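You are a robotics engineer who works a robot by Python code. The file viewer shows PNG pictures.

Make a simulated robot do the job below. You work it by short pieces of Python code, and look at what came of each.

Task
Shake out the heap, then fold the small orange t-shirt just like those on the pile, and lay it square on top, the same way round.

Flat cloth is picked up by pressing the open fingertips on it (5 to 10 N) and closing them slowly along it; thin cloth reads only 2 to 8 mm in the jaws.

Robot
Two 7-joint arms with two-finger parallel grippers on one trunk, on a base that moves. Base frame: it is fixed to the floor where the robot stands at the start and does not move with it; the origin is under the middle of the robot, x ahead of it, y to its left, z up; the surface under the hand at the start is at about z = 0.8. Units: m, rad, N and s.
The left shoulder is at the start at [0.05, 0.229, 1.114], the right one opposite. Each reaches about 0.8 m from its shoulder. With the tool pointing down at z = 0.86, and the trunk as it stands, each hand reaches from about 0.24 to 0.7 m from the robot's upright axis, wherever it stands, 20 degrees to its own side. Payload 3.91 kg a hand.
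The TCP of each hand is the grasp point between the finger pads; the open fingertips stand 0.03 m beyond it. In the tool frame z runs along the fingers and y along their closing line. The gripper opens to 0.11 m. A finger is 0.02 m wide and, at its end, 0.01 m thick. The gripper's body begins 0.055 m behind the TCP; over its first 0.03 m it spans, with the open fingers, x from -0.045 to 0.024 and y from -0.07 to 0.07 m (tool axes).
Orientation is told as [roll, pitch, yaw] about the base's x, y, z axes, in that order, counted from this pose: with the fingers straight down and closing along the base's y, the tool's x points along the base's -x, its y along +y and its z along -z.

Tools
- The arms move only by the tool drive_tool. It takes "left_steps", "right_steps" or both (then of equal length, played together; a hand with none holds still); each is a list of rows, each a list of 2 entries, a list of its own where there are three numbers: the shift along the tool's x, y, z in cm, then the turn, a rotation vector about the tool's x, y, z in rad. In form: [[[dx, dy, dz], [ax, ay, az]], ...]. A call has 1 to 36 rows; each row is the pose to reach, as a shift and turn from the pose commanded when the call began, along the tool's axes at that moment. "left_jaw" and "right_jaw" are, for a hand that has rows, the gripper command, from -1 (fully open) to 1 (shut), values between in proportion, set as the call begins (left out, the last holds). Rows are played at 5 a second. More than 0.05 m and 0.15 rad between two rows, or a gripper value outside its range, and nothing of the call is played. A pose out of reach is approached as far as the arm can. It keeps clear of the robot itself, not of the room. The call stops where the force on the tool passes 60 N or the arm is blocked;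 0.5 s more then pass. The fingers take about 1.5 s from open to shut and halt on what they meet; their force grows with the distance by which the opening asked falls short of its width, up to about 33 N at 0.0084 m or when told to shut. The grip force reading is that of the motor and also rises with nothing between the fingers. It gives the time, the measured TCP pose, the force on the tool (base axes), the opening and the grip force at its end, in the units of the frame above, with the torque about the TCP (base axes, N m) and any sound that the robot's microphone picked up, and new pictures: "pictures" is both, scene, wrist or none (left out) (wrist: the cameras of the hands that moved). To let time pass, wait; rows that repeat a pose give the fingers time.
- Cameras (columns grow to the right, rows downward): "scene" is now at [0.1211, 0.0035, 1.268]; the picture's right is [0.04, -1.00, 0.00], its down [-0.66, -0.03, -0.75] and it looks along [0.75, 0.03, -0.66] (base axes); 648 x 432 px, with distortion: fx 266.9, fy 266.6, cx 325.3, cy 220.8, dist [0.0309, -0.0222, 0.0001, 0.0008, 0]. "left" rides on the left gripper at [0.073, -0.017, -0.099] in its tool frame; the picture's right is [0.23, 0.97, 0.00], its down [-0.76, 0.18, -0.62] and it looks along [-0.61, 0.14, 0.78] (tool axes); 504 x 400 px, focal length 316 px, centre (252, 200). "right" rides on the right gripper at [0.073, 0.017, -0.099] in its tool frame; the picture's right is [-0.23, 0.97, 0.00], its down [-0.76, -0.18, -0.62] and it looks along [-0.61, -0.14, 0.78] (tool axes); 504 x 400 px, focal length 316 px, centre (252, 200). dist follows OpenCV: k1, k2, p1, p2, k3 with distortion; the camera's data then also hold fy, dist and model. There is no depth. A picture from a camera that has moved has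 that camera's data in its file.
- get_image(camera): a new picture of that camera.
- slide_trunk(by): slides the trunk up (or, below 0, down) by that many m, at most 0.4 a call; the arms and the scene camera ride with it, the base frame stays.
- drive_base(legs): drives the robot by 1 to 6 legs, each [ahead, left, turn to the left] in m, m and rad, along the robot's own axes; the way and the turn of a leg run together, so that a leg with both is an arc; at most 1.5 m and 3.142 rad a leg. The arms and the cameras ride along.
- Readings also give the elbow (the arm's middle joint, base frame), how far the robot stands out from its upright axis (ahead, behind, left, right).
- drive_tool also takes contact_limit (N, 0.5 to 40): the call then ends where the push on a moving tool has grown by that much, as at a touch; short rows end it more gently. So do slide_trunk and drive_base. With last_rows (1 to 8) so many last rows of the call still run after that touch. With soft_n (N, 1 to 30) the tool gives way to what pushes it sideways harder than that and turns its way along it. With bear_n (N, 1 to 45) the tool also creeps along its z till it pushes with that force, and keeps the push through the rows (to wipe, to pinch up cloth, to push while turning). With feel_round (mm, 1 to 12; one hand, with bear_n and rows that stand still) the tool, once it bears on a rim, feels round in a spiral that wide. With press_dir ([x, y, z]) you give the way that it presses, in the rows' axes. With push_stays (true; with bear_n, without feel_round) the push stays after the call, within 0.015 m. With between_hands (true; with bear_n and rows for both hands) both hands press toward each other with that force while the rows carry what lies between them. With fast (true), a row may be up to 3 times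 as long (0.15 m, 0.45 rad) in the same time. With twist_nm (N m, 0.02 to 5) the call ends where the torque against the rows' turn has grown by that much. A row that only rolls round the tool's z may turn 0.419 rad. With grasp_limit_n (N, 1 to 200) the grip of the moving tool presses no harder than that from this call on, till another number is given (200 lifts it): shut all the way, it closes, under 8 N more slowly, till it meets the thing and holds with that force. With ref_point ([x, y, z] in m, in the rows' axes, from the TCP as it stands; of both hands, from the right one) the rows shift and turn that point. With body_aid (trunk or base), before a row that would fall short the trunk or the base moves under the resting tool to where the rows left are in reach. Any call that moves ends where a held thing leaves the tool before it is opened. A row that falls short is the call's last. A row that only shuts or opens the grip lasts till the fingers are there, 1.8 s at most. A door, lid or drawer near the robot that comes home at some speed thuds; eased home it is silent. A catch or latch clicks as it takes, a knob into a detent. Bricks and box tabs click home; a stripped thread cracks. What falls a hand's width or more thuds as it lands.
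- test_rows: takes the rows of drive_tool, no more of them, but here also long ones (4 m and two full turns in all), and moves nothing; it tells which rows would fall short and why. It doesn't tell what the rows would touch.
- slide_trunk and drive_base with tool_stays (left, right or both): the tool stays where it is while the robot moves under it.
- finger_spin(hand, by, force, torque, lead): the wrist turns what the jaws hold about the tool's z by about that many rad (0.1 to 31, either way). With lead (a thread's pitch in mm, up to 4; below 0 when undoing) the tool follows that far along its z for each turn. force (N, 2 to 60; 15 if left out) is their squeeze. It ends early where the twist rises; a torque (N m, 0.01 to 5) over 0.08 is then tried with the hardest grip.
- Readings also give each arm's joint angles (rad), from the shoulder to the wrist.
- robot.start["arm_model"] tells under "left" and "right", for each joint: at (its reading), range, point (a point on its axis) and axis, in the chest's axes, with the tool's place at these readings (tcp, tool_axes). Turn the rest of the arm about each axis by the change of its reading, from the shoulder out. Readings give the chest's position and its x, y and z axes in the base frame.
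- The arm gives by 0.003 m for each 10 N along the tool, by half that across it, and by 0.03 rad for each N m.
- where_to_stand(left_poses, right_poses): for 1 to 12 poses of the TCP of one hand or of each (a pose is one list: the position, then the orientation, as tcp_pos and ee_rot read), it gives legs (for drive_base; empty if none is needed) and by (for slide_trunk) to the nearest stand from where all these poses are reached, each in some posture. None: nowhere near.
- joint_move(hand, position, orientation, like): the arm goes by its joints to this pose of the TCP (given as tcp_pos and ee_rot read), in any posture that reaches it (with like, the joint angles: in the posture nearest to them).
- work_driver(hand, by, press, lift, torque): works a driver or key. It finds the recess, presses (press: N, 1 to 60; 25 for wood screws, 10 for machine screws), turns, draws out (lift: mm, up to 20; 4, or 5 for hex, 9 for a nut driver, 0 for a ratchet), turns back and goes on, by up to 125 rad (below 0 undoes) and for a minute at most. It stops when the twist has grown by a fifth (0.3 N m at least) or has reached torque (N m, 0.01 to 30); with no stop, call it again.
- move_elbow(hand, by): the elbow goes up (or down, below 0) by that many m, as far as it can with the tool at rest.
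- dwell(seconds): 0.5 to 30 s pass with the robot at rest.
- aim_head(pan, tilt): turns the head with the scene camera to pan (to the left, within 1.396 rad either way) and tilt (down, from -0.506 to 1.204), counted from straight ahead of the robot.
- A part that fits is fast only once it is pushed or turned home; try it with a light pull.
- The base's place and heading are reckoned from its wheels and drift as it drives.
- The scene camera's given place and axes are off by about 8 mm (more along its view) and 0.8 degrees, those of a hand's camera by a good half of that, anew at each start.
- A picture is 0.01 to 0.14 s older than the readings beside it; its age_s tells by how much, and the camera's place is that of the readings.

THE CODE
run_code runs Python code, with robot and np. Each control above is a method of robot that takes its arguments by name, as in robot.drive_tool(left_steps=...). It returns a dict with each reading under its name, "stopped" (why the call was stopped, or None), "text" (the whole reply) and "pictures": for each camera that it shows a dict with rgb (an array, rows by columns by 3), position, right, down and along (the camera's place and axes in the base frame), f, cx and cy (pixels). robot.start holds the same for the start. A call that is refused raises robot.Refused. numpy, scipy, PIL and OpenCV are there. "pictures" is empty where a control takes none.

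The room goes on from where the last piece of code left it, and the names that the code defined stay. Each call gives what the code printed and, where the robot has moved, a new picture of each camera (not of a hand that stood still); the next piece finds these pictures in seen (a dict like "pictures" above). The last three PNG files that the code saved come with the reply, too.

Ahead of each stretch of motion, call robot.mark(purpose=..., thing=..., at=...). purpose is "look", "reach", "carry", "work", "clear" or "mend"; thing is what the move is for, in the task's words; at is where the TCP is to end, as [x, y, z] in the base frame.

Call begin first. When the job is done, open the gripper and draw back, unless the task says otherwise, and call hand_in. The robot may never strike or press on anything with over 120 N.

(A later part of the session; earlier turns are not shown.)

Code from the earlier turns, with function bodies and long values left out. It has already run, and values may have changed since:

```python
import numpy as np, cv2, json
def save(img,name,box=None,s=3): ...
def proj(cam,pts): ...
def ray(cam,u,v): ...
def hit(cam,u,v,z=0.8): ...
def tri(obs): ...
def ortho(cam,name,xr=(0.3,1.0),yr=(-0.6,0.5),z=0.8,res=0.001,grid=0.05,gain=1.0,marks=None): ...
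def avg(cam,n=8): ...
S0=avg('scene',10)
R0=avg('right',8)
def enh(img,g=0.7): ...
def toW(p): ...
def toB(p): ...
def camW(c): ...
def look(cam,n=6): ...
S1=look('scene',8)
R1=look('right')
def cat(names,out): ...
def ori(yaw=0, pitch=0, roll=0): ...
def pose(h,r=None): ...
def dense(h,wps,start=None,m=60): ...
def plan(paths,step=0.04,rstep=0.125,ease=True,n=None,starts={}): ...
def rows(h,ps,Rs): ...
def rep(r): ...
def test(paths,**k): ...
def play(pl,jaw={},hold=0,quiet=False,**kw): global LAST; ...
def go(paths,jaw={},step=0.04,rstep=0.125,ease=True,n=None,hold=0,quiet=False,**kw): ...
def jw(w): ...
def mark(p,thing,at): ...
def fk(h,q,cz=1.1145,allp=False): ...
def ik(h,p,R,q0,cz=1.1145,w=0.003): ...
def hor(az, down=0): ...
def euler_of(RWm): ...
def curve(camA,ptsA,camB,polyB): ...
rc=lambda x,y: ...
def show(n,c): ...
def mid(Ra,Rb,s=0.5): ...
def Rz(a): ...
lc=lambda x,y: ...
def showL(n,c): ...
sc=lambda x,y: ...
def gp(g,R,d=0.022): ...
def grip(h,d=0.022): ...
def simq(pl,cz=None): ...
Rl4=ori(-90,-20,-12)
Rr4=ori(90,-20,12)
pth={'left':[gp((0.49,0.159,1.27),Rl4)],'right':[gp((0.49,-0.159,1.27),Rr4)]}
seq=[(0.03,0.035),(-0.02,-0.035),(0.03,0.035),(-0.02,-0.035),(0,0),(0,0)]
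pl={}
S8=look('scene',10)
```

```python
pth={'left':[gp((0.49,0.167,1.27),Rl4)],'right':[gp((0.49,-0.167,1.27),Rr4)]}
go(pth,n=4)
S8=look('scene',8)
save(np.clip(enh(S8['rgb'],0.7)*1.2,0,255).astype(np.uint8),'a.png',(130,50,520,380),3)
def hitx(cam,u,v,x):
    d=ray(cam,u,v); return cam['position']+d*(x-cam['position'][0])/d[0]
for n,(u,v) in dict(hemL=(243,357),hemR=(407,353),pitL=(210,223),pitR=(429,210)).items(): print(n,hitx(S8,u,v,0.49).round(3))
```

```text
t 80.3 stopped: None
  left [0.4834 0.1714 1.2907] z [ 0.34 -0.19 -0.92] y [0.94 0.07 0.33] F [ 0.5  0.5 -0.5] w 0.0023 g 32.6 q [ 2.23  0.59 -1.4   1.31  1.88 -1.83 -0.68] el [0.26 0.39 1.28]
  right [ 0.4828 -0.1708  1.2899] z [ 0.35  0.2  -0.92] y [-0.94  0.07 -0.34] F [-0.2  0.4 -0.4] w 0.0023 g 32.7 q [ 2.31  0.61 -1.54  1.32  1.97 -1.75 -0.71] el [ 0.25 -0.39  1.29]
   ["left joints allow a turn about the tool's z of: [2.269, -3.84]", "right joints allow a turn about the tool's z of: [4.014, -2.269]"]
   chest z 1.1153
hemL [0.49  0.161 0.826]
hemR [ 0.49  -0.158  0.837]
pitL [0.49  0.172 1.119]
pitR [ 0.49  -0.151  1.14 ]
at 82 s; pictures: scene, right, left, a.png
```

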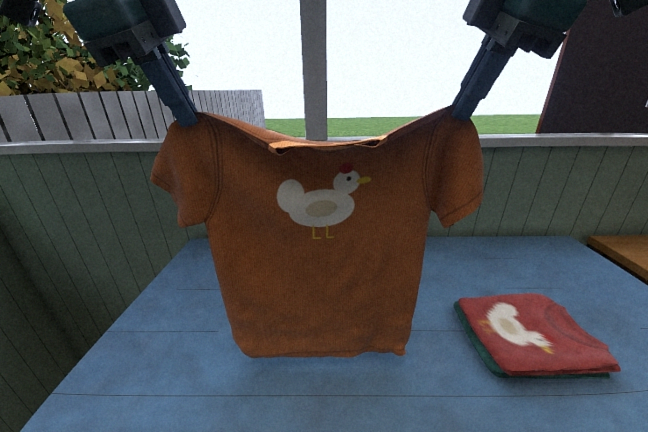

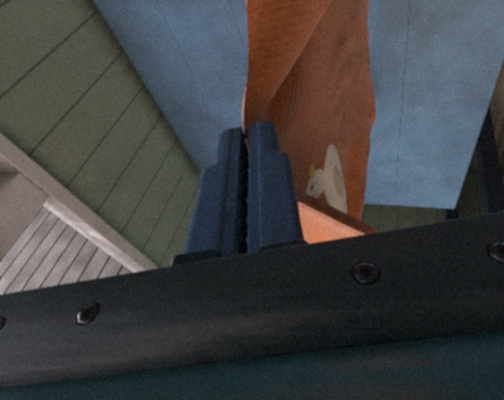

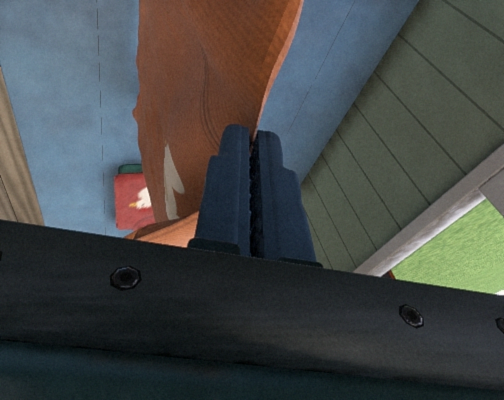

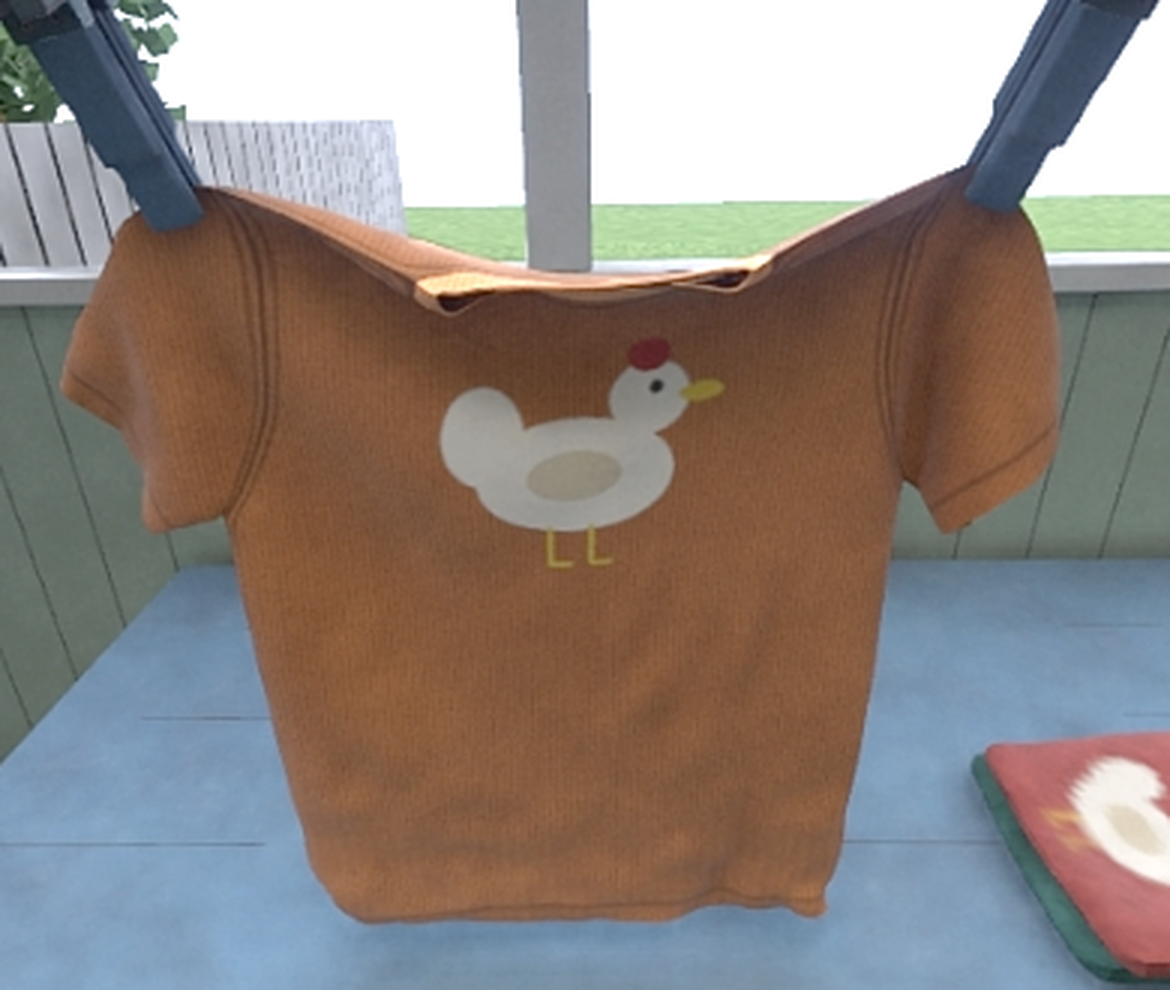

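```python
L8=look('left',4); R8=look('right',4)
print('edge L',[hit(L8,u,v,0.8).round(3) for u,v in [(2,68),(20,140),(42,222)]])
print('edge R',[hit(R8,u,v,0.8).round(3) for u,v in [(495,3),(478,100),(457,205)]])
S0w=camW(S0); R0w=camW(R0)
save(enh(S1['rgb']),'a.png',(440,120,610,220),8)
save(enh(R1['rgb']),'b.png',(0,20,220,240),5)
yc=0.03; hs=0.167
def lay(x,z,t,i=10): return {'left':gp((x,yc+hs,z),ori(-90,-t,-i)),'right':gp((x,yc-hs,z),ori(90,-t,i))}
def seqp(lst): return {h:[w[h] for w in lst] for h in('left','right')}
out=[lay(0.785,1.275,68)]
back=[lay(0.755,1.215,64),lay(0.56,1.02,48),lay(0.38,0.885,28),lay(0.325,0.845,15)]
test(seqp(out+back),step=0.048,rstep=0.14)
```

```text
edge L [array([ 0.278, -0.103,  0.8  ]), array([ 0.271, -0.258,  0.8  ]), array([ 0.261, -0.545,  0.8  ])]
edge R [array([ 0.313, -0.001,  0.8  ]), array([0.3  , 0.163, 0.8  ]), array([0.28 , 0.475, 0.8  ])]
22 rows: every row is in reach
at 82 s; pictures: scene, a.png, b.png
```

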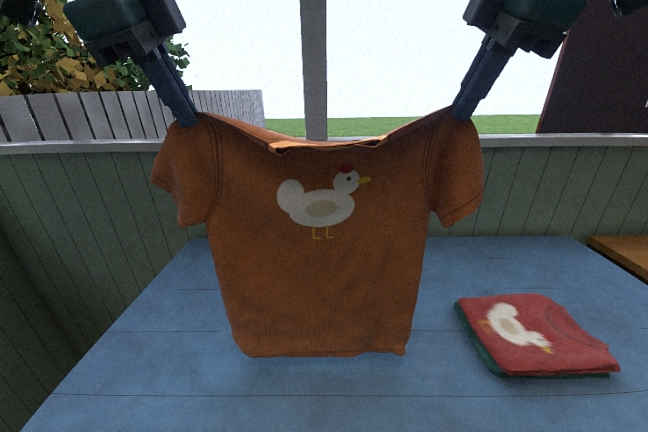

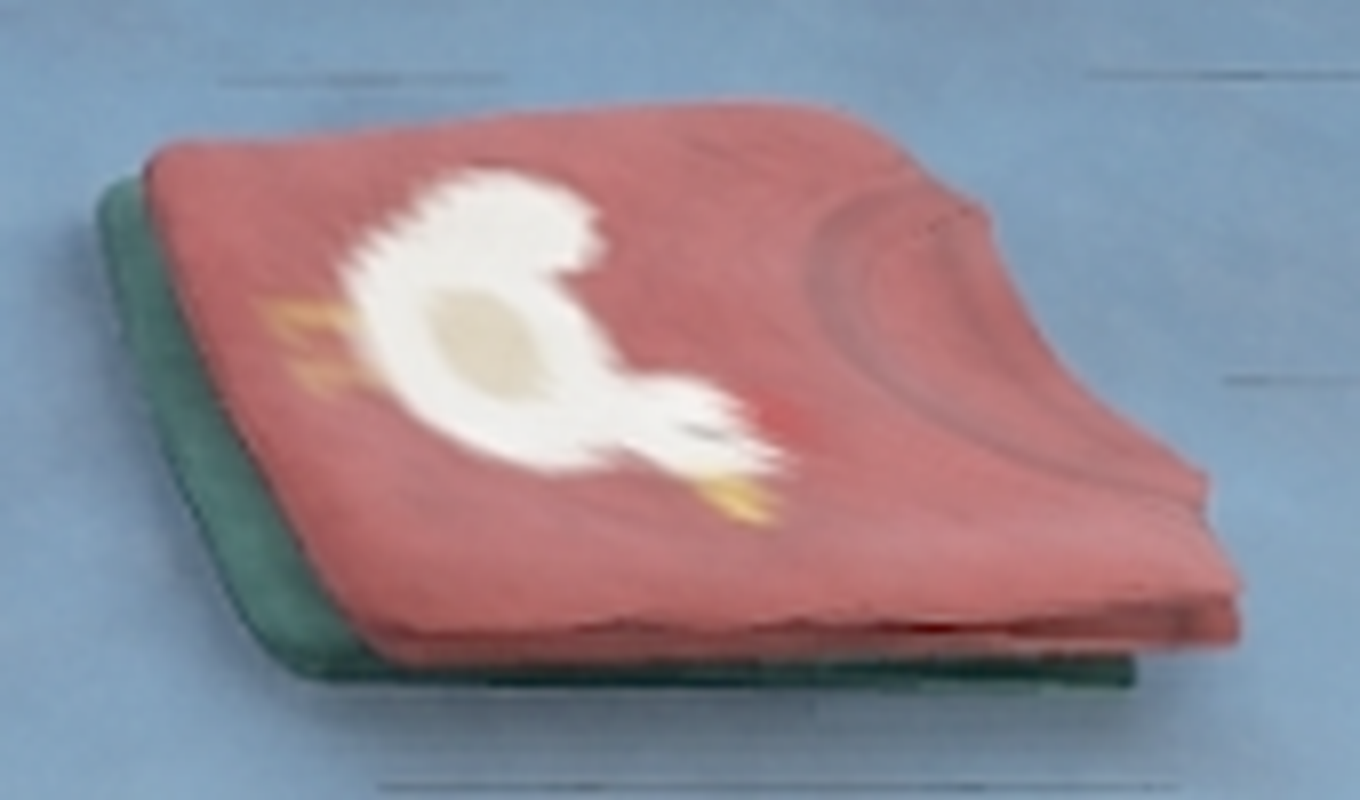

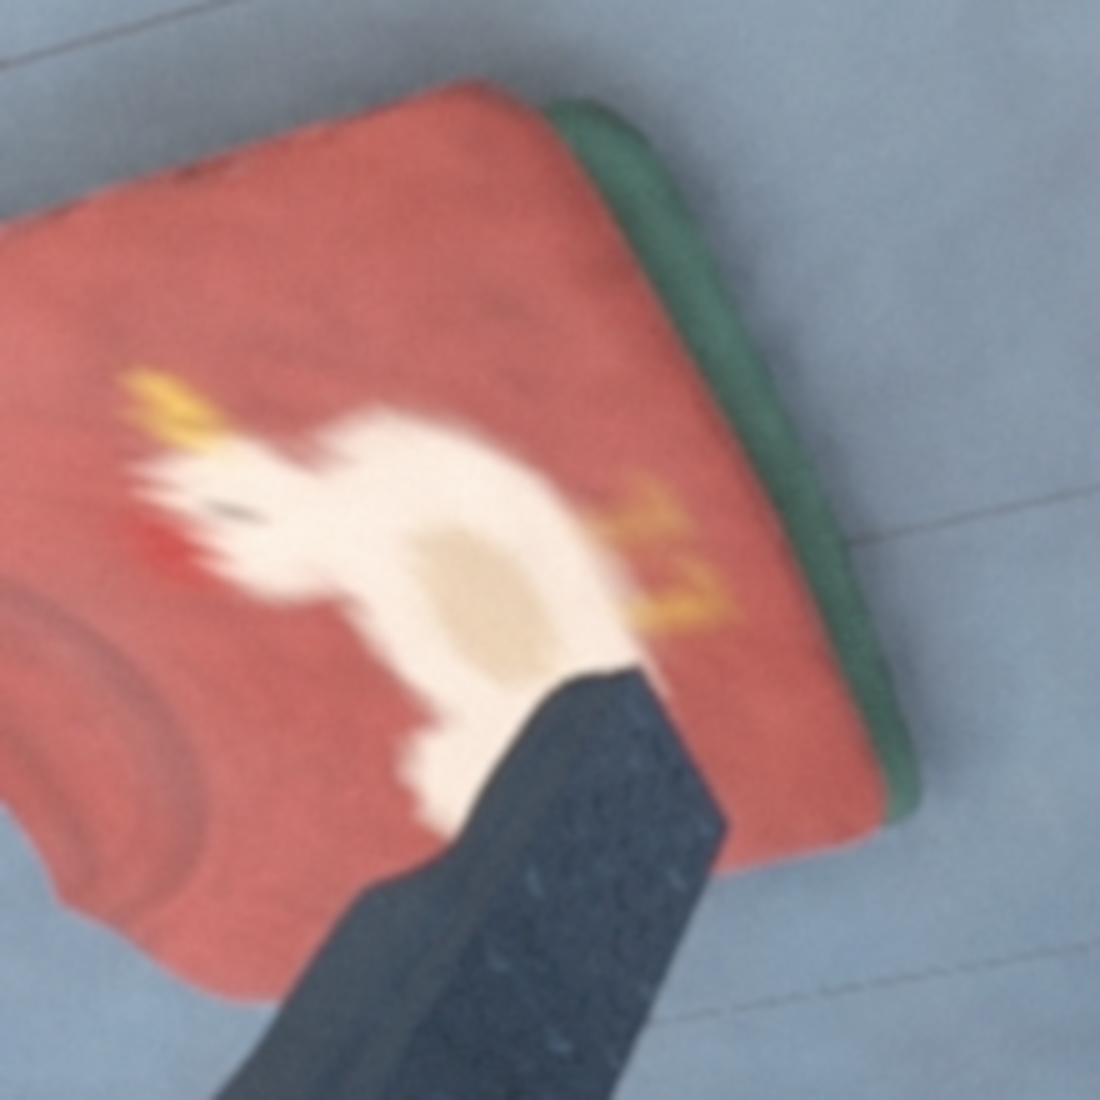

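```python
s1=lambda x,y:(S1,440+x/8-0.5,120+y/8-0.5); r1=lambda x,y:(R1,x/5-0.5,20+y/5-0.5)
s0=lambda x,y:(S0w,415+x/9-0.5,185+y/9-0.5); r0=lambda x,y:(R0w,x/4-0.5,50+y/4-0.5)
F={'wing':[s1(490,342),r1(483,608),s0(437,305),r0(712,498)],
   'eye':[s1(707,432),r1(237,513),s0(635,425),r0(555,405)],
   'collarfar':[s1(988,208),r1(58,900),s0(1080,288)],
   'collarnear':[s1(1210,478),s0(1235,577),r0(125,352)],
   'greencorner':[s1(1135,687),s0(1104,778),r0(197,163)],
   'redcorner':[s1(1240,645),s0(1200,740),r0(120,187)]}
for k,o in F.items():
    t=tri(o); print(k,t[0].round(4),np.round(t[1],4))
    if len(o)==4: print('    RR',tri([o[1],o[3]])[0].round(4),'SS',tri([o[0],o[2]])[0].round(4),'S1R1',tri(o[:2])[0].round(4))
for z in(0.85,):
    ortho(R1,'a1.png',(0.42,0.70),(-0.58,-0.26),z=z,res=0.0005,gain=1.2,grid=0.02)
    ortho(S1,'a2.png',(0.42,0.70),(-0.58,-0.26),z=z,res=0.0005,gain=1.2,grid=0.02)
    cat(['a1.png','a2.png'],'a.png')
    ortho(R0w,'b.png',(0.42,0.70),(-0.58,-0.26),z=z,res=0.0005,gain=1.2,grid=0.02)
```

```text
wing [ 0.5414 -0.377   0.847 ] [0.0064 0.0067 0.0069 0.0085]
    RR [ 0.5507 -0.3841  0.8215] SS [ 0.5616 -0.3899  0.8361] S1R1 [ 0.5369 -0.365   0.8594]
eye [ 0.5083 -0.4201  0.8454] [0.0068 0.0074 0.007  0.0079]
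    RR [ 0.5157 -0.4296  0.8195] SS [ 0.5264 -0.4345  0.8353] S1R1 [ 0.5053 -0.4074  0.857 ]
collarfar [ 0.6061 -0.5467  0.8394] [0.006  0.0103 0.0066]
collarnear [ 0.4865 -0.5407  0.8509] [0.0081 0.008  0.0077]
greencorner [ 0.4392 -0.5134  0.8266] [0.0072 0.0074 0.0063]
redcorner [ 0.4393 -0.5254  0.8436] [0.0064 0.0065 0.0059]
at 82 s; pictures: a.png, b.png
```

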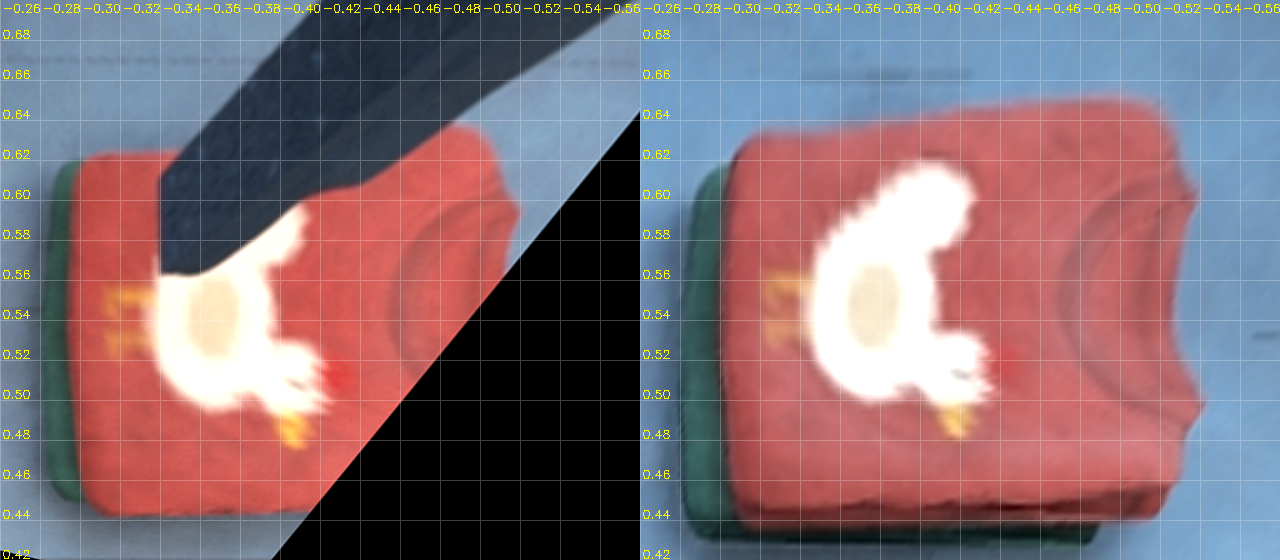

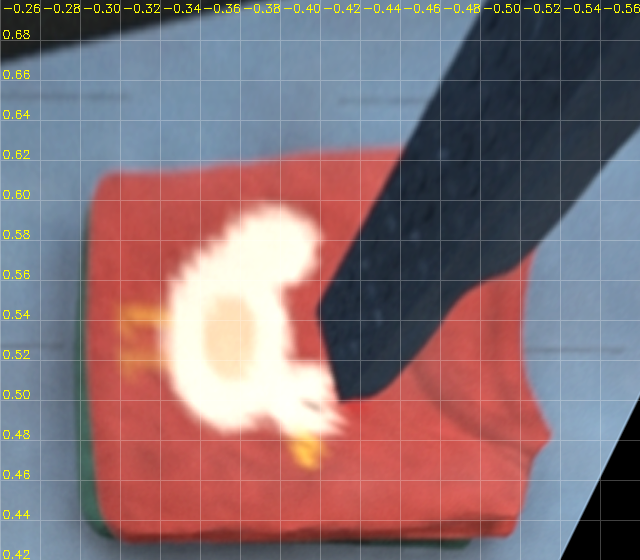

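```python
mark('carry','orange t-shirt, laid out face down',(0.32,yc+hs,0.85))
go(seqp(out),step=0.028,rstep=0.085,hold=2)
go(seqp(back),step=0.033,rstep=0.1)
LAST=robot.aim_head(pan=0.05,tilt=0.95)
S9=look('scene',8)
ortho(S9,'a.png',(0.2,0.85),(-0.35,0.4),z=0.805,res=0.0007,gain=1.3)
```

```text
t 84.6 stopped: None
  left [0.7638 0.1979 1.2841] z [ 0.93 -0.07 -0.36] y [0.37 0.17 0.91] F [-0.2 -0.3  0.3] w 0.0023 g 33.3 q [ 1.97  0.3  -1.51  0.69  1.25 -0.84 -0.96] el [0.33 0.3  1.23]
  right [ 0.7646 -0.1388  1.2819] z [ 0.92  0.07 -0.38] y [-0.38  0.16 -0.91] F [-0.2  0.6 -0.2] w 0.002 g 32.7 q [ 2.02  0.17 -1.66  0.61  1.34 -0.83 -0.87] el [ 0.33 -0.26  1.25]
   ["left joints allow a turn about the tool's z of: [2.094, -4.014]", "right joints allow a turn about the tool's z of: [3.84, -2.094]"]
   chest z 1.115
t 89.2 stopped: None
  left [0.3434 0.2003 0.8834] z [ 0.39 -0.16 -0.91] y [0.92 0.07 0.38] F [ 0.  -0.2  0.1] w 0.0023 g 33.3 q [ 1.61  1.2  -1.9   2.51  0.96 -1.16 -0.08] el [0.18 0.51 1.11]
  right [ 0.335  -0.1403  0.8757] z [ 0.36  0.15 -0.92] y [-0.93  0.06 -0.36] F [0.3 0.3 0.1] w 0.002 g 32.6 q [ 1.76  0.87 -2.08  2.49  0.94 -1.15  0.24] el [ 0.26 -0.45  1.15]
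   ['left hand out of reach, approached as far as the arm can: row 19 (row 19: joint 4 at its end (1 is at the shoulder); short by 0.012 m and 0.035 rad)', "left joints allow a turn about the tool's z of: [3.142, -3.142]", "right joints allow a turn about the tool's z of: [2.967, -3.491]"]
   chest z 1.1154
at 91 s; pictures: scene, right, left, a.png
```

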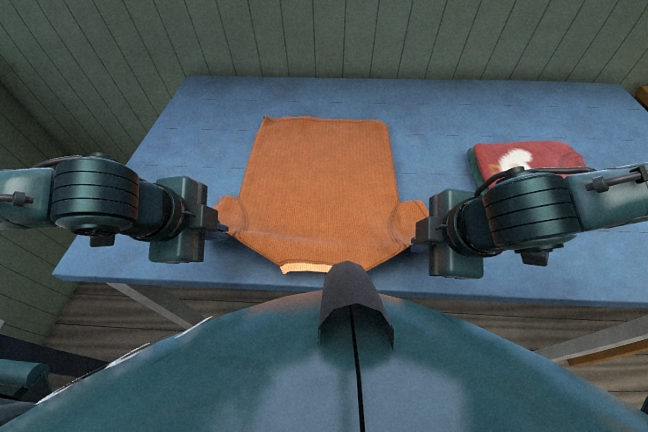

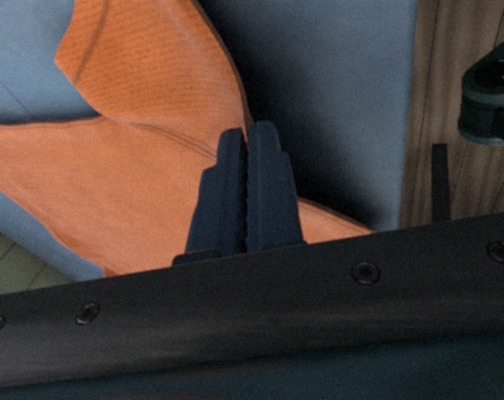

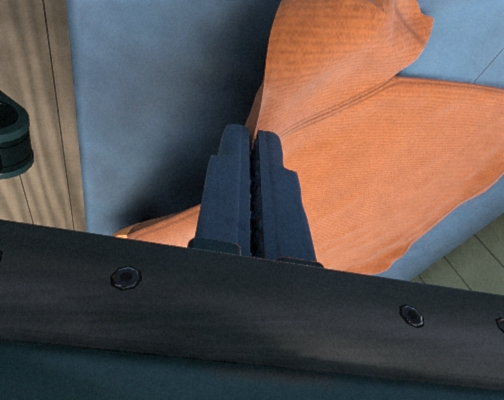

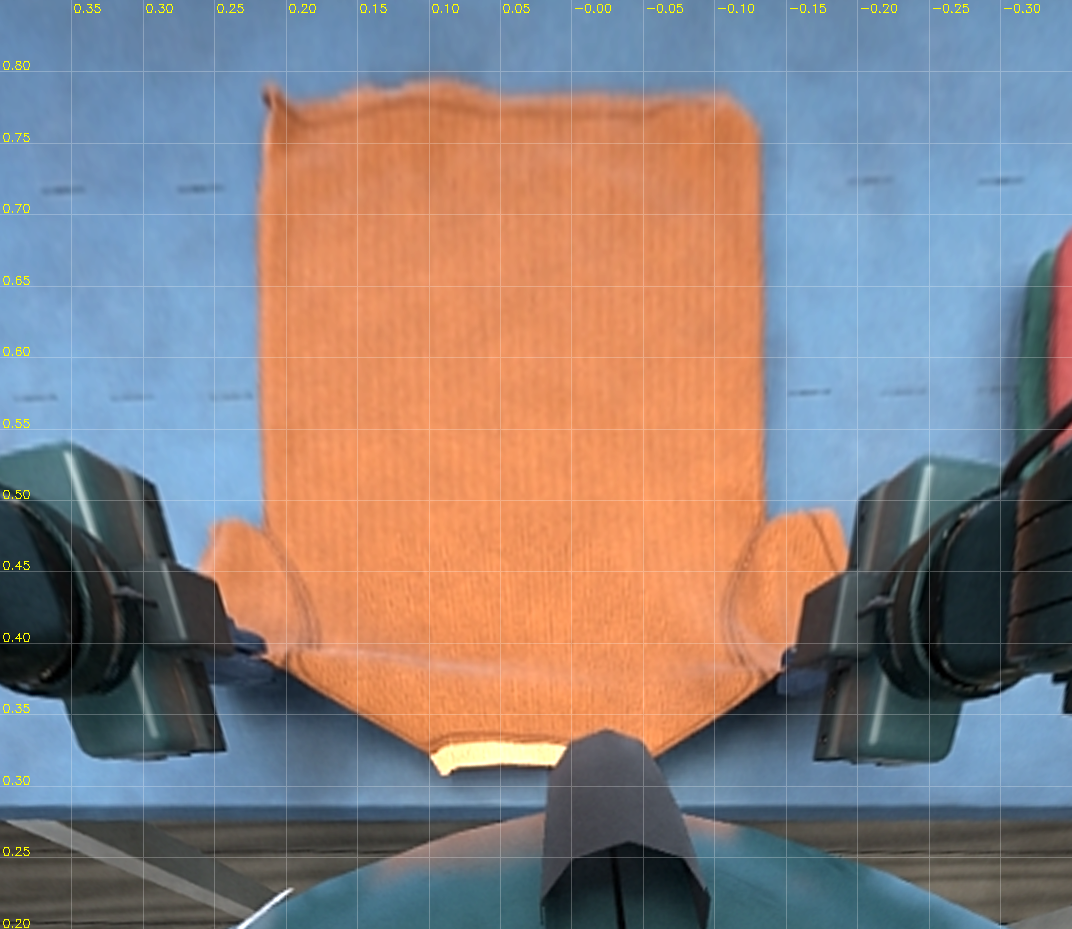

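```python
fin=[lay(0.315,0.866,4,10),lay(0.300,0.855,0,10),lay(0.300,0.822,0,10)]
test(seqp(fin),step=0.015,rstep=0.1)
go(seqp(fin),step=0.015,rstep=0.1)
S9=look('scene',8); L9=look('left',3); R9=look('right',3)
ortho(S9,'a.png',(0.2,0.85),(-0.35,0.4),z=0.805,res=0.0007,gain=1.3)
```

```text
9 rows: every row is in reach
t 92.9 stopped: None
  left [0.2993 0.2007 0.8435] z [-0.   -0.17 -0.99] y [ 1.   -0.01 -0.  ] F [ 0.1  0.2 -0.1] w 0.0023 g 32.7 q [ 1.56  1.15 -1.91  2.38  1.36 -1.17 -0.33] el [0.19 0.5  1.11]
  right [ 0.3    -0.1408  0.8437] z [-0.    0.18 -0.98] y [-1.  0.  0.] F [-0.2  0.1  0.3] w 0.002 g 33.7 q [ 1.73  0.86 -2.1   2.36  1.36 -1.03 -0.06] el [ 0.26 -0.45  1.14]
   ["left joints allow a turn about the tool's z of: [2.618, -3.316]", "right joints allow a turn about the tool's z of: [3.142, -2.967]"]
   chest z 1.1157
at 93 s; pictures: scene, right, left, a.png
```

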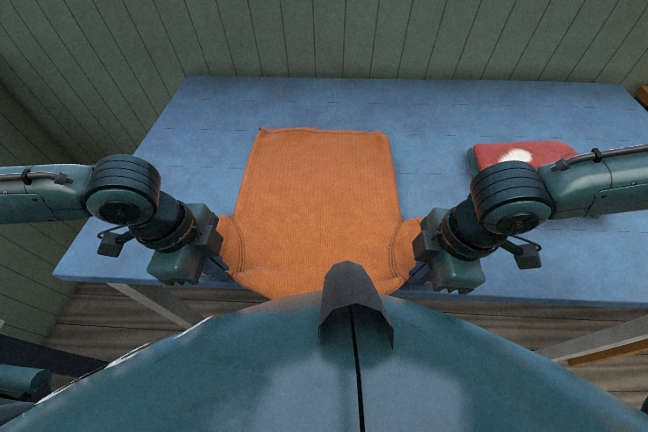

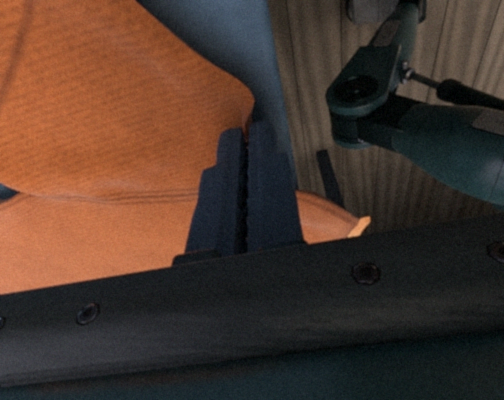

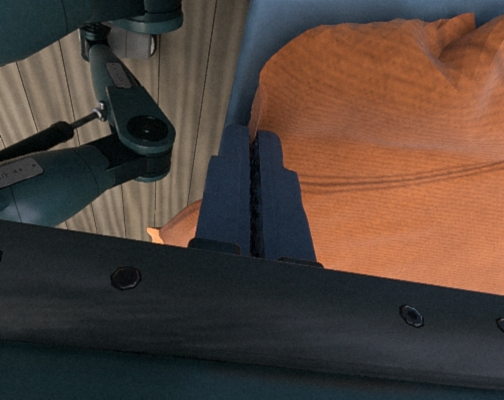

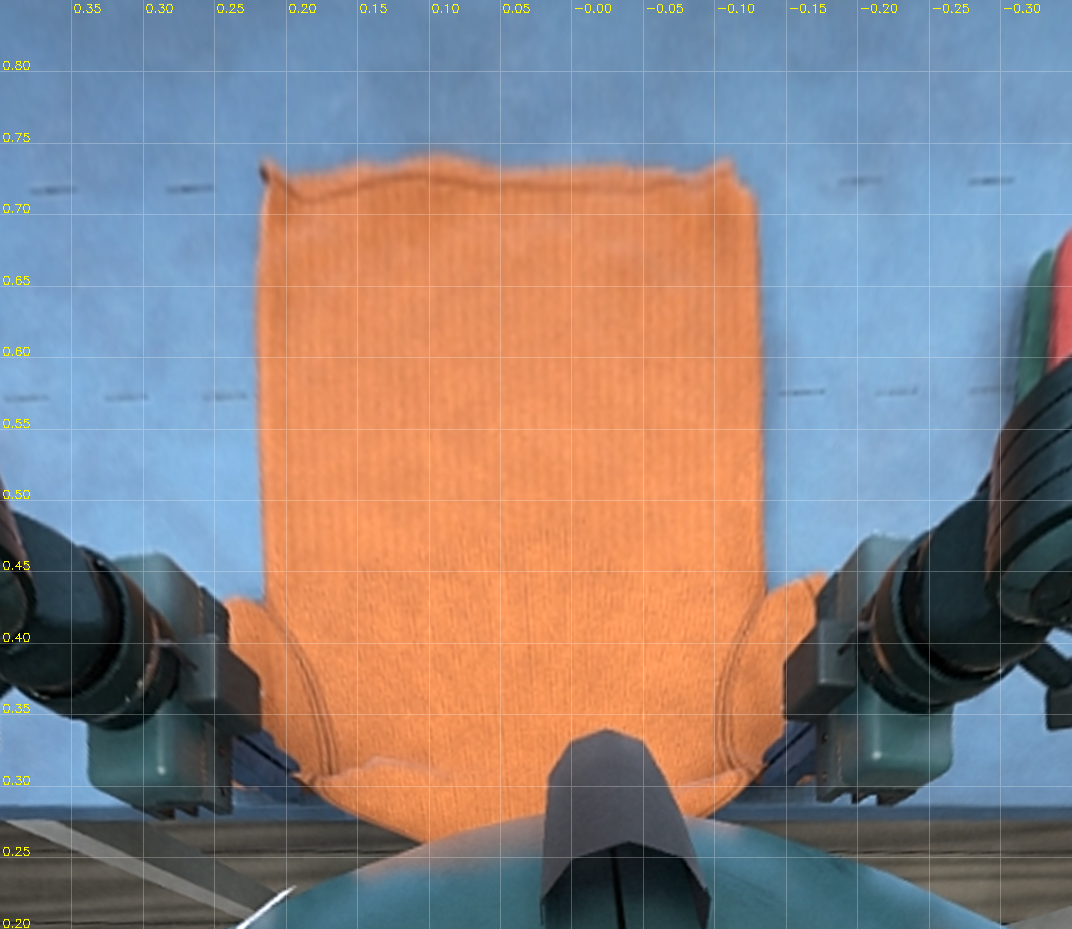

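```python
for n,c,uv in(('Lknee',L9,(148,128)),('Rknee',R9,(352,88)),('Lfront',L9,(176,150)),('Rfront',R9,(327,97))):
    d=ray(c,*uv); print(n,[ (c['position']+d*(y-c['position'][1])/d[1]).round(3) for y in ((0.06,0.03,0.0) if n[0]=='L' else (-0.06,-0.03,0.0))])
print('edge L',[hit(L9,u,v,0.8).round(3) for u,v in [(249,2),(226,115)]],'R',[hit(R9,u,v,0.8).round(3) for u,v in [(265,2),(285,130)]])
def still(hs_,jaw,hold=0,**kw):
    return play({h:(np.array([pose(h)[0]]),np.array([pose(h)[1]])) for h in hs_},jaw=jaw,hold=hold,**kw)
mark('clear','shoulders of the orange t-shirt',(0.37,0.25,0.95))
still(['left','right'],{'left':jw(0.022),'right':jw(0.022)},quiet=True)
pth={'left':[((0.298,0.205,0.885),ori(-90,0,-10)),((0.36,0.275,0.97),ori(-45,0,0))],
     'right':[((0.298,-0.145,0.885),ori(90,0,10)),((0.36,-0.215,0.97),ori(45,0,0))]}
go(pth,step=0.03)
S10=look('scene',8); L10=look('left',4); R10=look('right',4)
ortho(S10,'a.png',(0.2,0.85),(-0.35,0.4),z=0.805,res=0.0007,gain=1.3)
ortho(L10,'b1.png',(0.24,0.52),(0.08,0.36),z=0.805,res=0.0004,gain=1.1,grid=0.02)
ortho(R10,'b2.png',(0.24,0.52),(-0.30,-0.02),z=0.805,res=0.0004,gain=1.1,grid=0.02)
cat(['b1.png','b2.png'],'b.png')
```

```text
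Lknee [array([0.206, 0.06 , 0.642]), array([0.196, 0.03 , 0.604]), array([0.186, 0.   , 0.567])]
Rknee [array([ 0.216, -0.06 ,  0.66 ]), array([ 0.204, -0.03 ,  0.613]), array([0.192, 0.   , 0.565])]
Lfront [array([0.242, 0.06 , 0.669]), array([0.237, 0.03 , 0.635]), array([0.232, 0.   , 0.601])]
Rfront [array([ 0.24 , -0.06 ,  0.666]), array([ 0.232, -0.03 ,  0.619]), array([0.225, 0.   , 0.573])]
edge L [array([0.286, 0.252, 0.8  ]), array([0.285, 0.204, 0.8  ])] R [array([ 0.283, -0.191,  0.8  ]), array([ 0.284, -0.133,  0.8  ])]
t 96.7 stopped: None
  left [0.3607 0.276  0.9704] z [-0. -0. -1.] y [ 0.71  0.71 -0.  ] F [ 0.2  0.4 -0.1] w 0.0222 g 0.0 q [ 1.86  1.21 -1.74  2.18  1.72 -1.6   0.18] el [0.18 0.51 1.15]
  right [ 0.3594 -0.2157  0.9707] z [-0.    0.01 -1.  ] y [-0.71  0.71  0.  ] F [-0.2 -0.   0.1] w 0.0222 g 0.0 q [ 2.06  1.   -1.97  2.2   1.8  -1.43  0.35] el [ 0.22 -0.48  1.2 ]
   ["left joints allow a turn about the tool's z of: [3.142, -2.793]", "right joints allow a turn about the tool's z of: [2.618, -3.316]"]
   chest z 1.1152
at 97 s; pictures: scene, right, left, a.png, b.png
```

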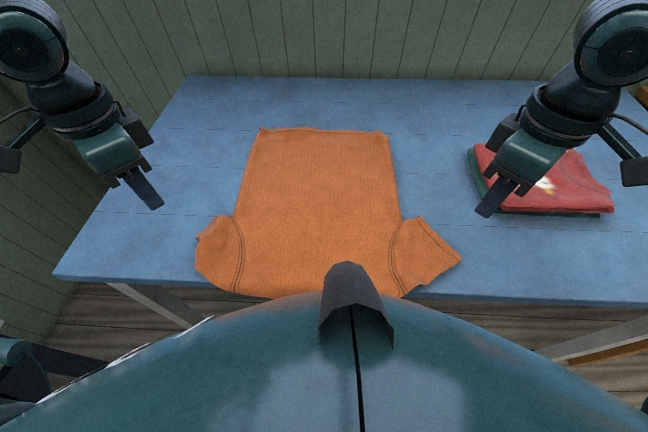

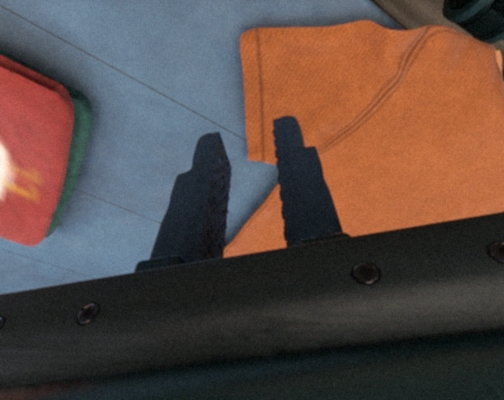

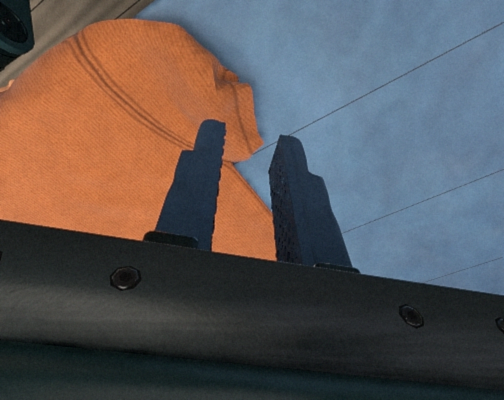

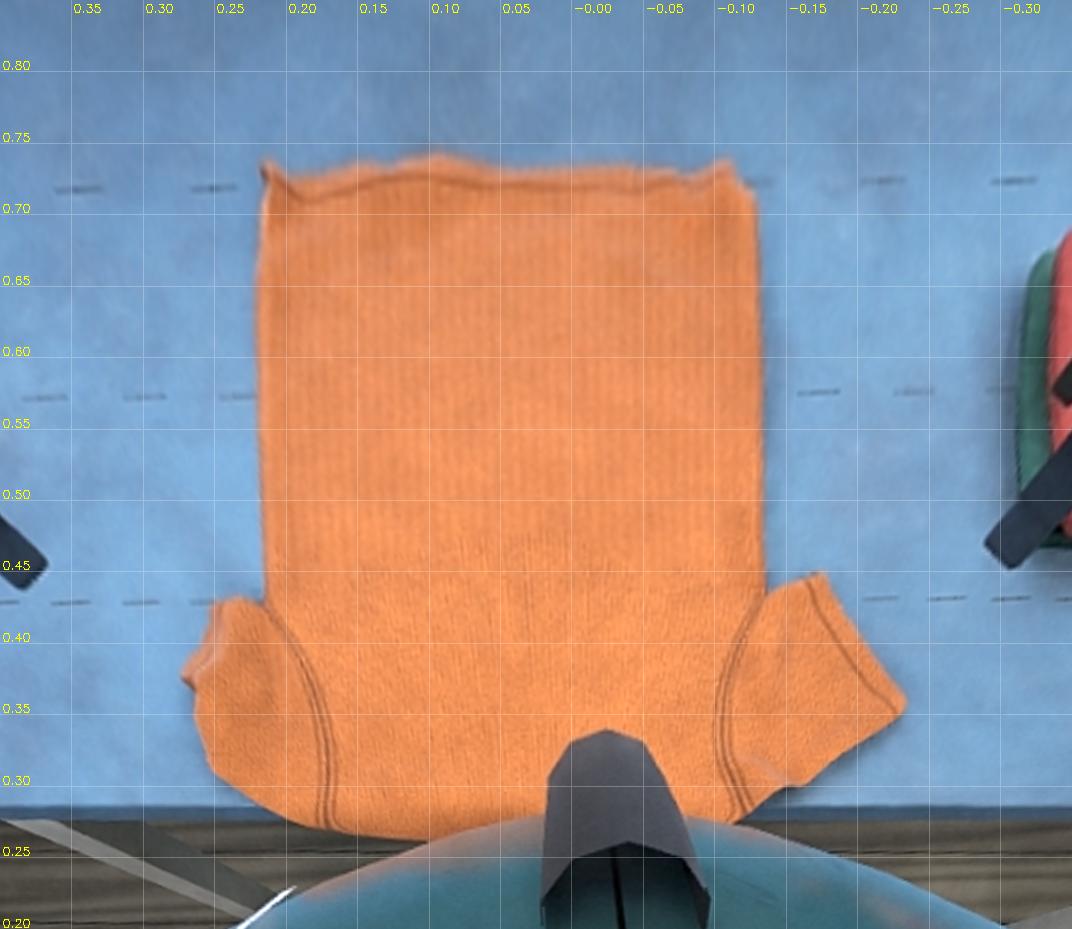

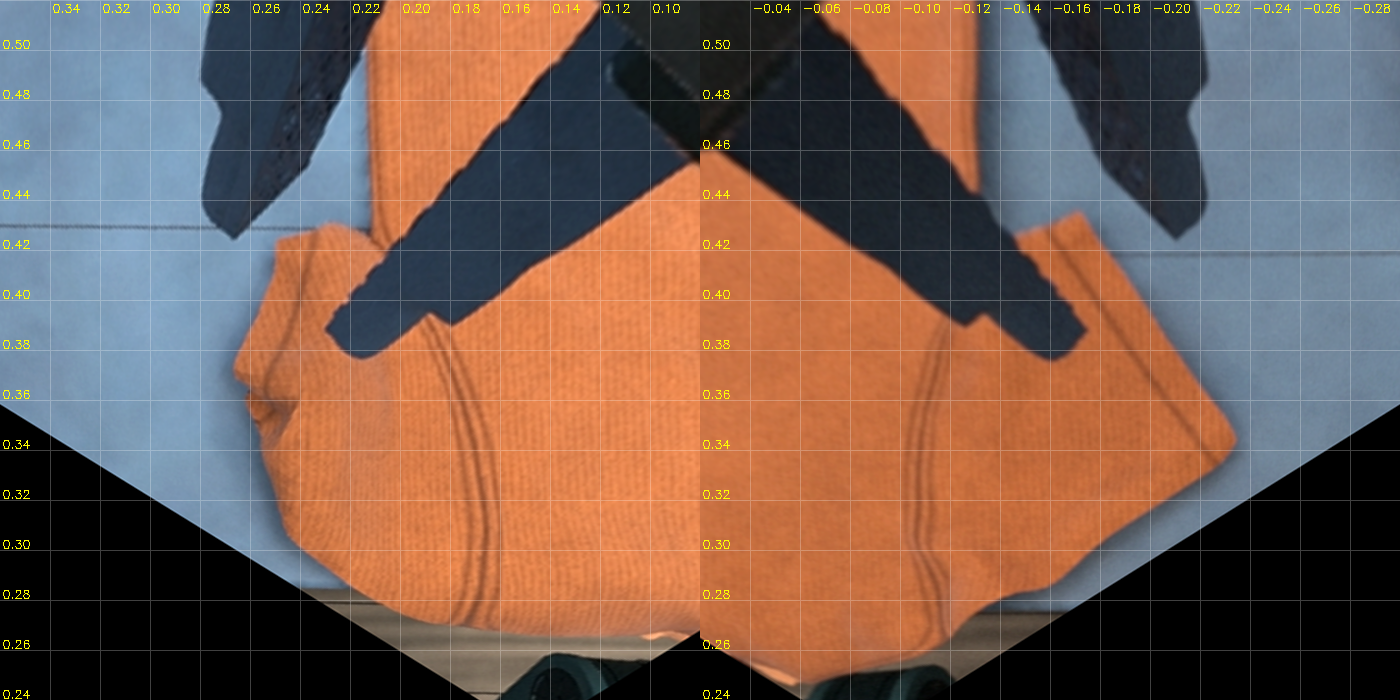

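```python
def tipp(t,R): return (np.asarray(t,float)-R[:,2]*0.03,R)
def tipof(h):
    p,R=pose(h); return p+R[:,2]*0.03
Rp=ori(0,0,3)
mark('reach','right sleeve of the orange t-shirt',(0.385,-0.204,0.832))
pth={'right':[tipp((0.382,-0.206,0.87),ori(5,0,3)),tipp((0.385,-0.204,0.815),Rp)],
     'left':[((0.38,0.32,0.97),ori(-25,0,0)),((0.39,0.34,0.97),ori(0,0,0))]}
go(pth,jaw={'right':jw(0.045),'left':jw(0.045)},step=0.03)
R11=look('right',4); L11=look('left',4)
ortho(R11,'b.png',(0.30,0.48),(-0.30,-0.08),z=0.804,res=0.00025,gain=1.1,grid=0.02)
ortho(L11,'a.png',(0.28,0.5),(0.12,0.36),z=0.805,res=0.0003,gain=1.1,grid=0.02)
```

```text
t 99.3 stopped: None
  left [0.39   0.3392 0.9693] z [-0.    0.01 -1.  ] y [0. 1. 0.] F [ 0.   0.  -0.5] w 0.0452 g 0.1 q [ 1.89  1.28 -1.78  2.01  1.69 -1.62  0.72] el [0.15 0.52 1.14]
  right [ 0.3862 -0.2058  0.8446] z [ 0.    0.05 -1.  ] y [-0.    1.    0.05] F [-0.1 -0.1  0. ] w 0.0452 g 0.0 q [ 1.82  0.89 -2.14  2.08  1.54 -1.12  1.15] el [ 0.25 -0.46  1.15]
   ["left joints allow a turn about the tool's z of: [3.665, -2.269]", "right joints allow a turn about the tool's z of: [1.745, -4.014]"]
   chest z 1.1142
at 99 s; pictures: scene, right, left, b.png, a.png
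```

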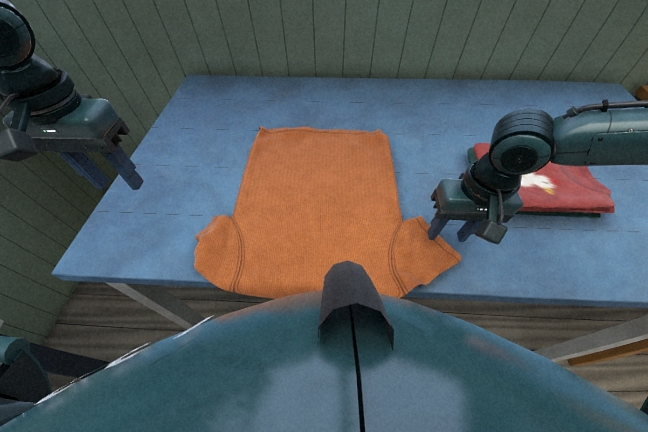

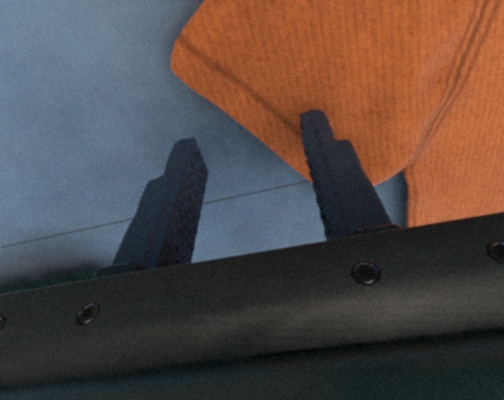

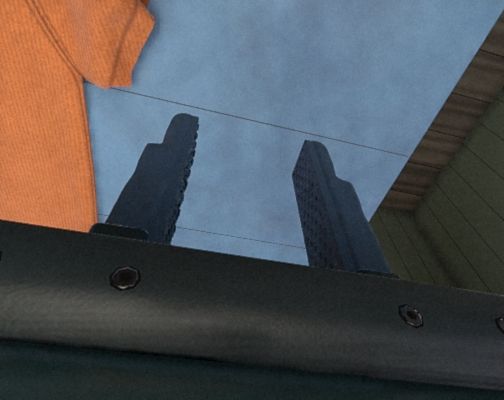

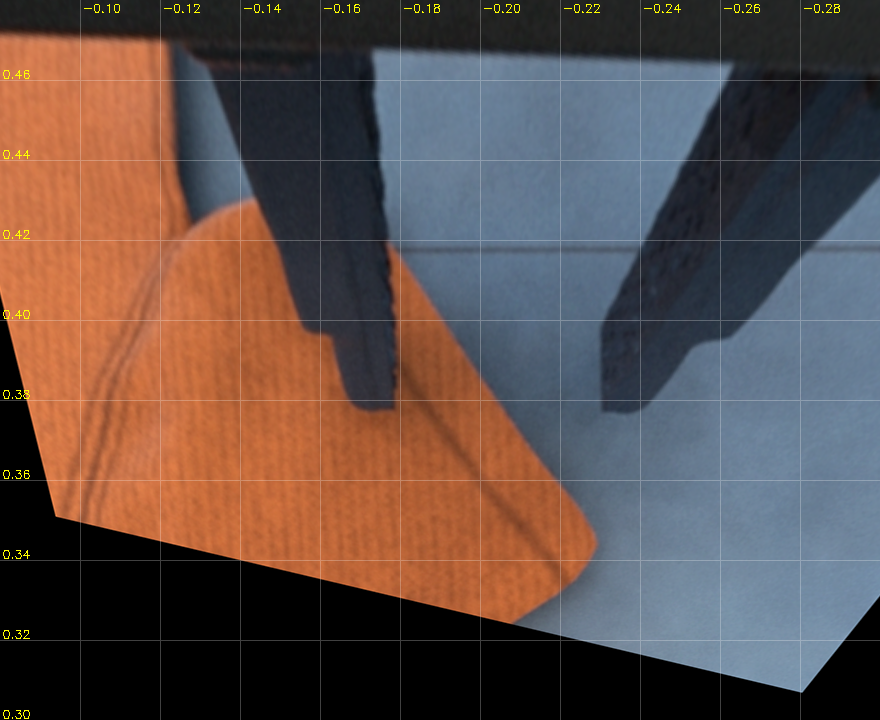

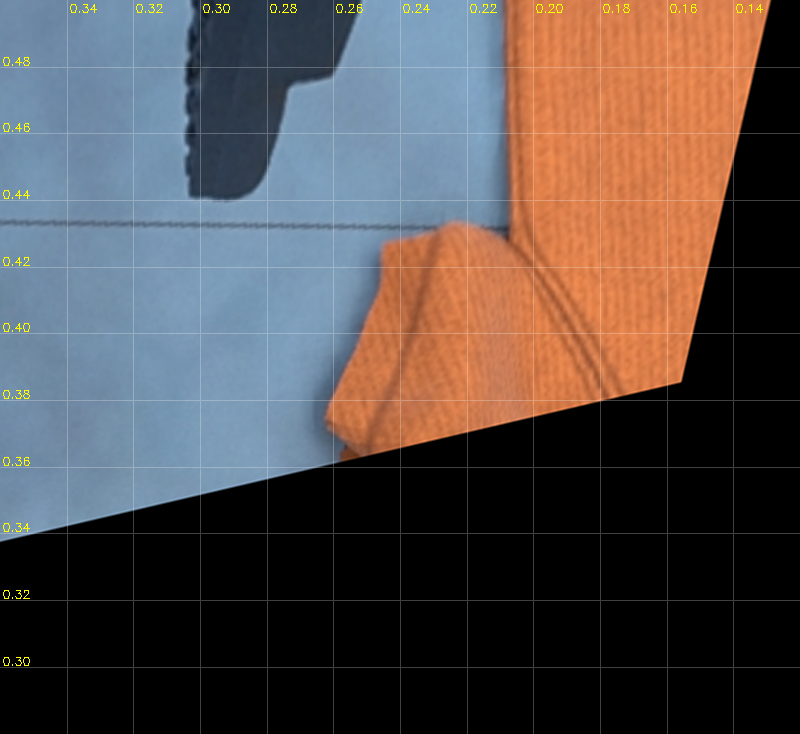

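```python
go({'right':[tipp((0.378,-0.197,0.807),Rp)]},n=2,quiet=True)
r=still(['right'],{},hold=3,bear_n=6)
p,R=pose('right')
r=play({'right':(np.array([p+[0,0.010,0],p+[0,0.020,0],p+[0,0.020,0],p+[0,0.020,0],p+[0,0.020,0]]),np.array([R]*5))},jaw={'right':1},bear_n=6)
print(tipof('right'))
```

```text
t 101.3 stopped: None
  left [0.3897 0.3391 0.9695] z [-0.    0.01 -1.  ] y [0. 1. 0.] F [ 0.2  0.  -0.5] w 0.0452 g 0.0 q [ 1.89  1.28 -1.78  2.01  1.69 -1.62  0.72] el [0.15 0.52 1.14]
  right [ 0.3775 -0.1985  0.8318] z [-0.    0.05 -1.  ] y [-0.    1.    0.05] F [-1.1 -1.1  8.5] w 0.0452 g 0.4 q [ 1.78  0.87 -2.15  2.09  1.5  -1.1   1.19] el [ 0.26 -0.45  1.15]
   ["right joints allow a turn about the tool's z of: [1.745, -4.189]"]
   chest z 1.1144
t 102.5 stopped: None
  left [0.3896 0.3392 0.9695] z [-0.    0.01 -1.  ] y [0. 1. 0.] F [-0.   0.2 -0.4] w 0.0452 g 0.0 q [ 1.89  1.28 -1.78  2.01  1.69 -1.62  0.72] el [0.15 0.52 1.14]
  right [ 0.3777 -0.1776  0.8318] z [ 0.    0.06 -1.  ] y [-0.    1.    0.06] F [-1.4 -0.   8.6] w 0.0035 g 15.3 q [ 1.76  0.81 -2.13  2.09  1.5  -1.09  1.25] el [ 0.27 -0.44  1.15]
   ["right joints allow a turn about the tool's z of: [1.745, -4.189]"]
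   chest z 1.1143
[ 0.37778943 -0.17591942  0.80184716]
at 103 s; pictures: scene, right
```

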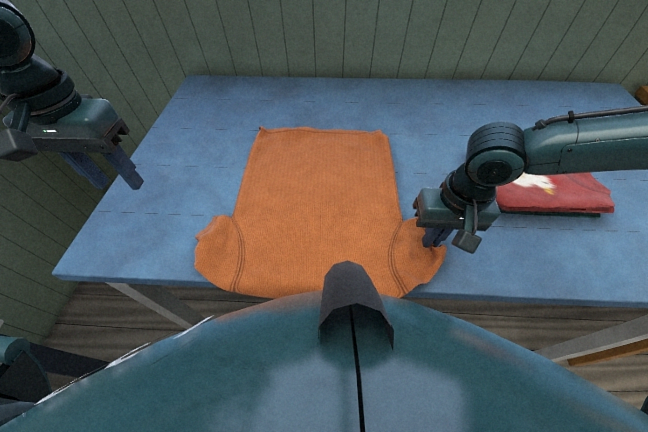

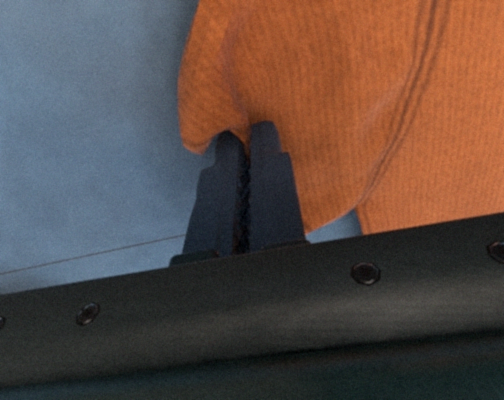

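```python
def arc(t0,t1,hgt,Ra,Rb,n=6,z1=None):
    t0=np.array(t0,float);t1=np.array(t1,float); w=[]
    for a in np.linspace(0,np.pi,n+1)[1:]:
        s=(1-np.cos(a))/2; s=0.75*s+0.25*a/np.pi
        t=t0+(t1-t0)*s; t[2]+=hgt*np.sin(a)
        w.append(tipp(t,mid(Ra,Rb,min(1,a/np.pi*1.1))))
    return w
t0=tipof('right')
pth={'right':arc(t0,(0.380,0.042,0.826),0.062,pose('right')[1],ori(0,0,-35))}
test(pth,step=0.02,rstep=0.08)
mark('work','fold the right side of the orange t-shirt in',(0.38,0.06,0.85))
go(pth,step=0.02,rstep=0.08)
S12=look('scene',8); R12=look('right',4)
ortho(S12,'a.png',(0.2,0.85),(-0.35,0.4),z=0.81,res=0.0007,gain=1.3)
```

```text
16 rows: every row is in reach
t 106.1 stopped: None
  left [0.39   0.3391 0.9694] z [-0.    0.01 -1.  ] y [0. 1. 0.] F [-0.1  0.7 -0.1] w 0.0452 g 0.1 q [ 1.88  1.28 -1.79  2.01  1.69 -1.62  0.72] el [0.15 0.52 1.15]
  right [0.3804 0.0591 0.8472] z [-0.   -0.58 -0.82] y [-0.    0.82 -0.58] F [-0.1 -0.4  0. ] w 0.0027 g 33.0 q [ 1.66 -0.37 -2.08  1.18  1.81 -1.72  1.47] el [ 0.33 -0.1   1.13]
   ["right joints allow a turn about the tool's z of: [1.571, -4.363]"]
   chest z 1.1161
at 107 s; pictures: scene, right, a.png
```

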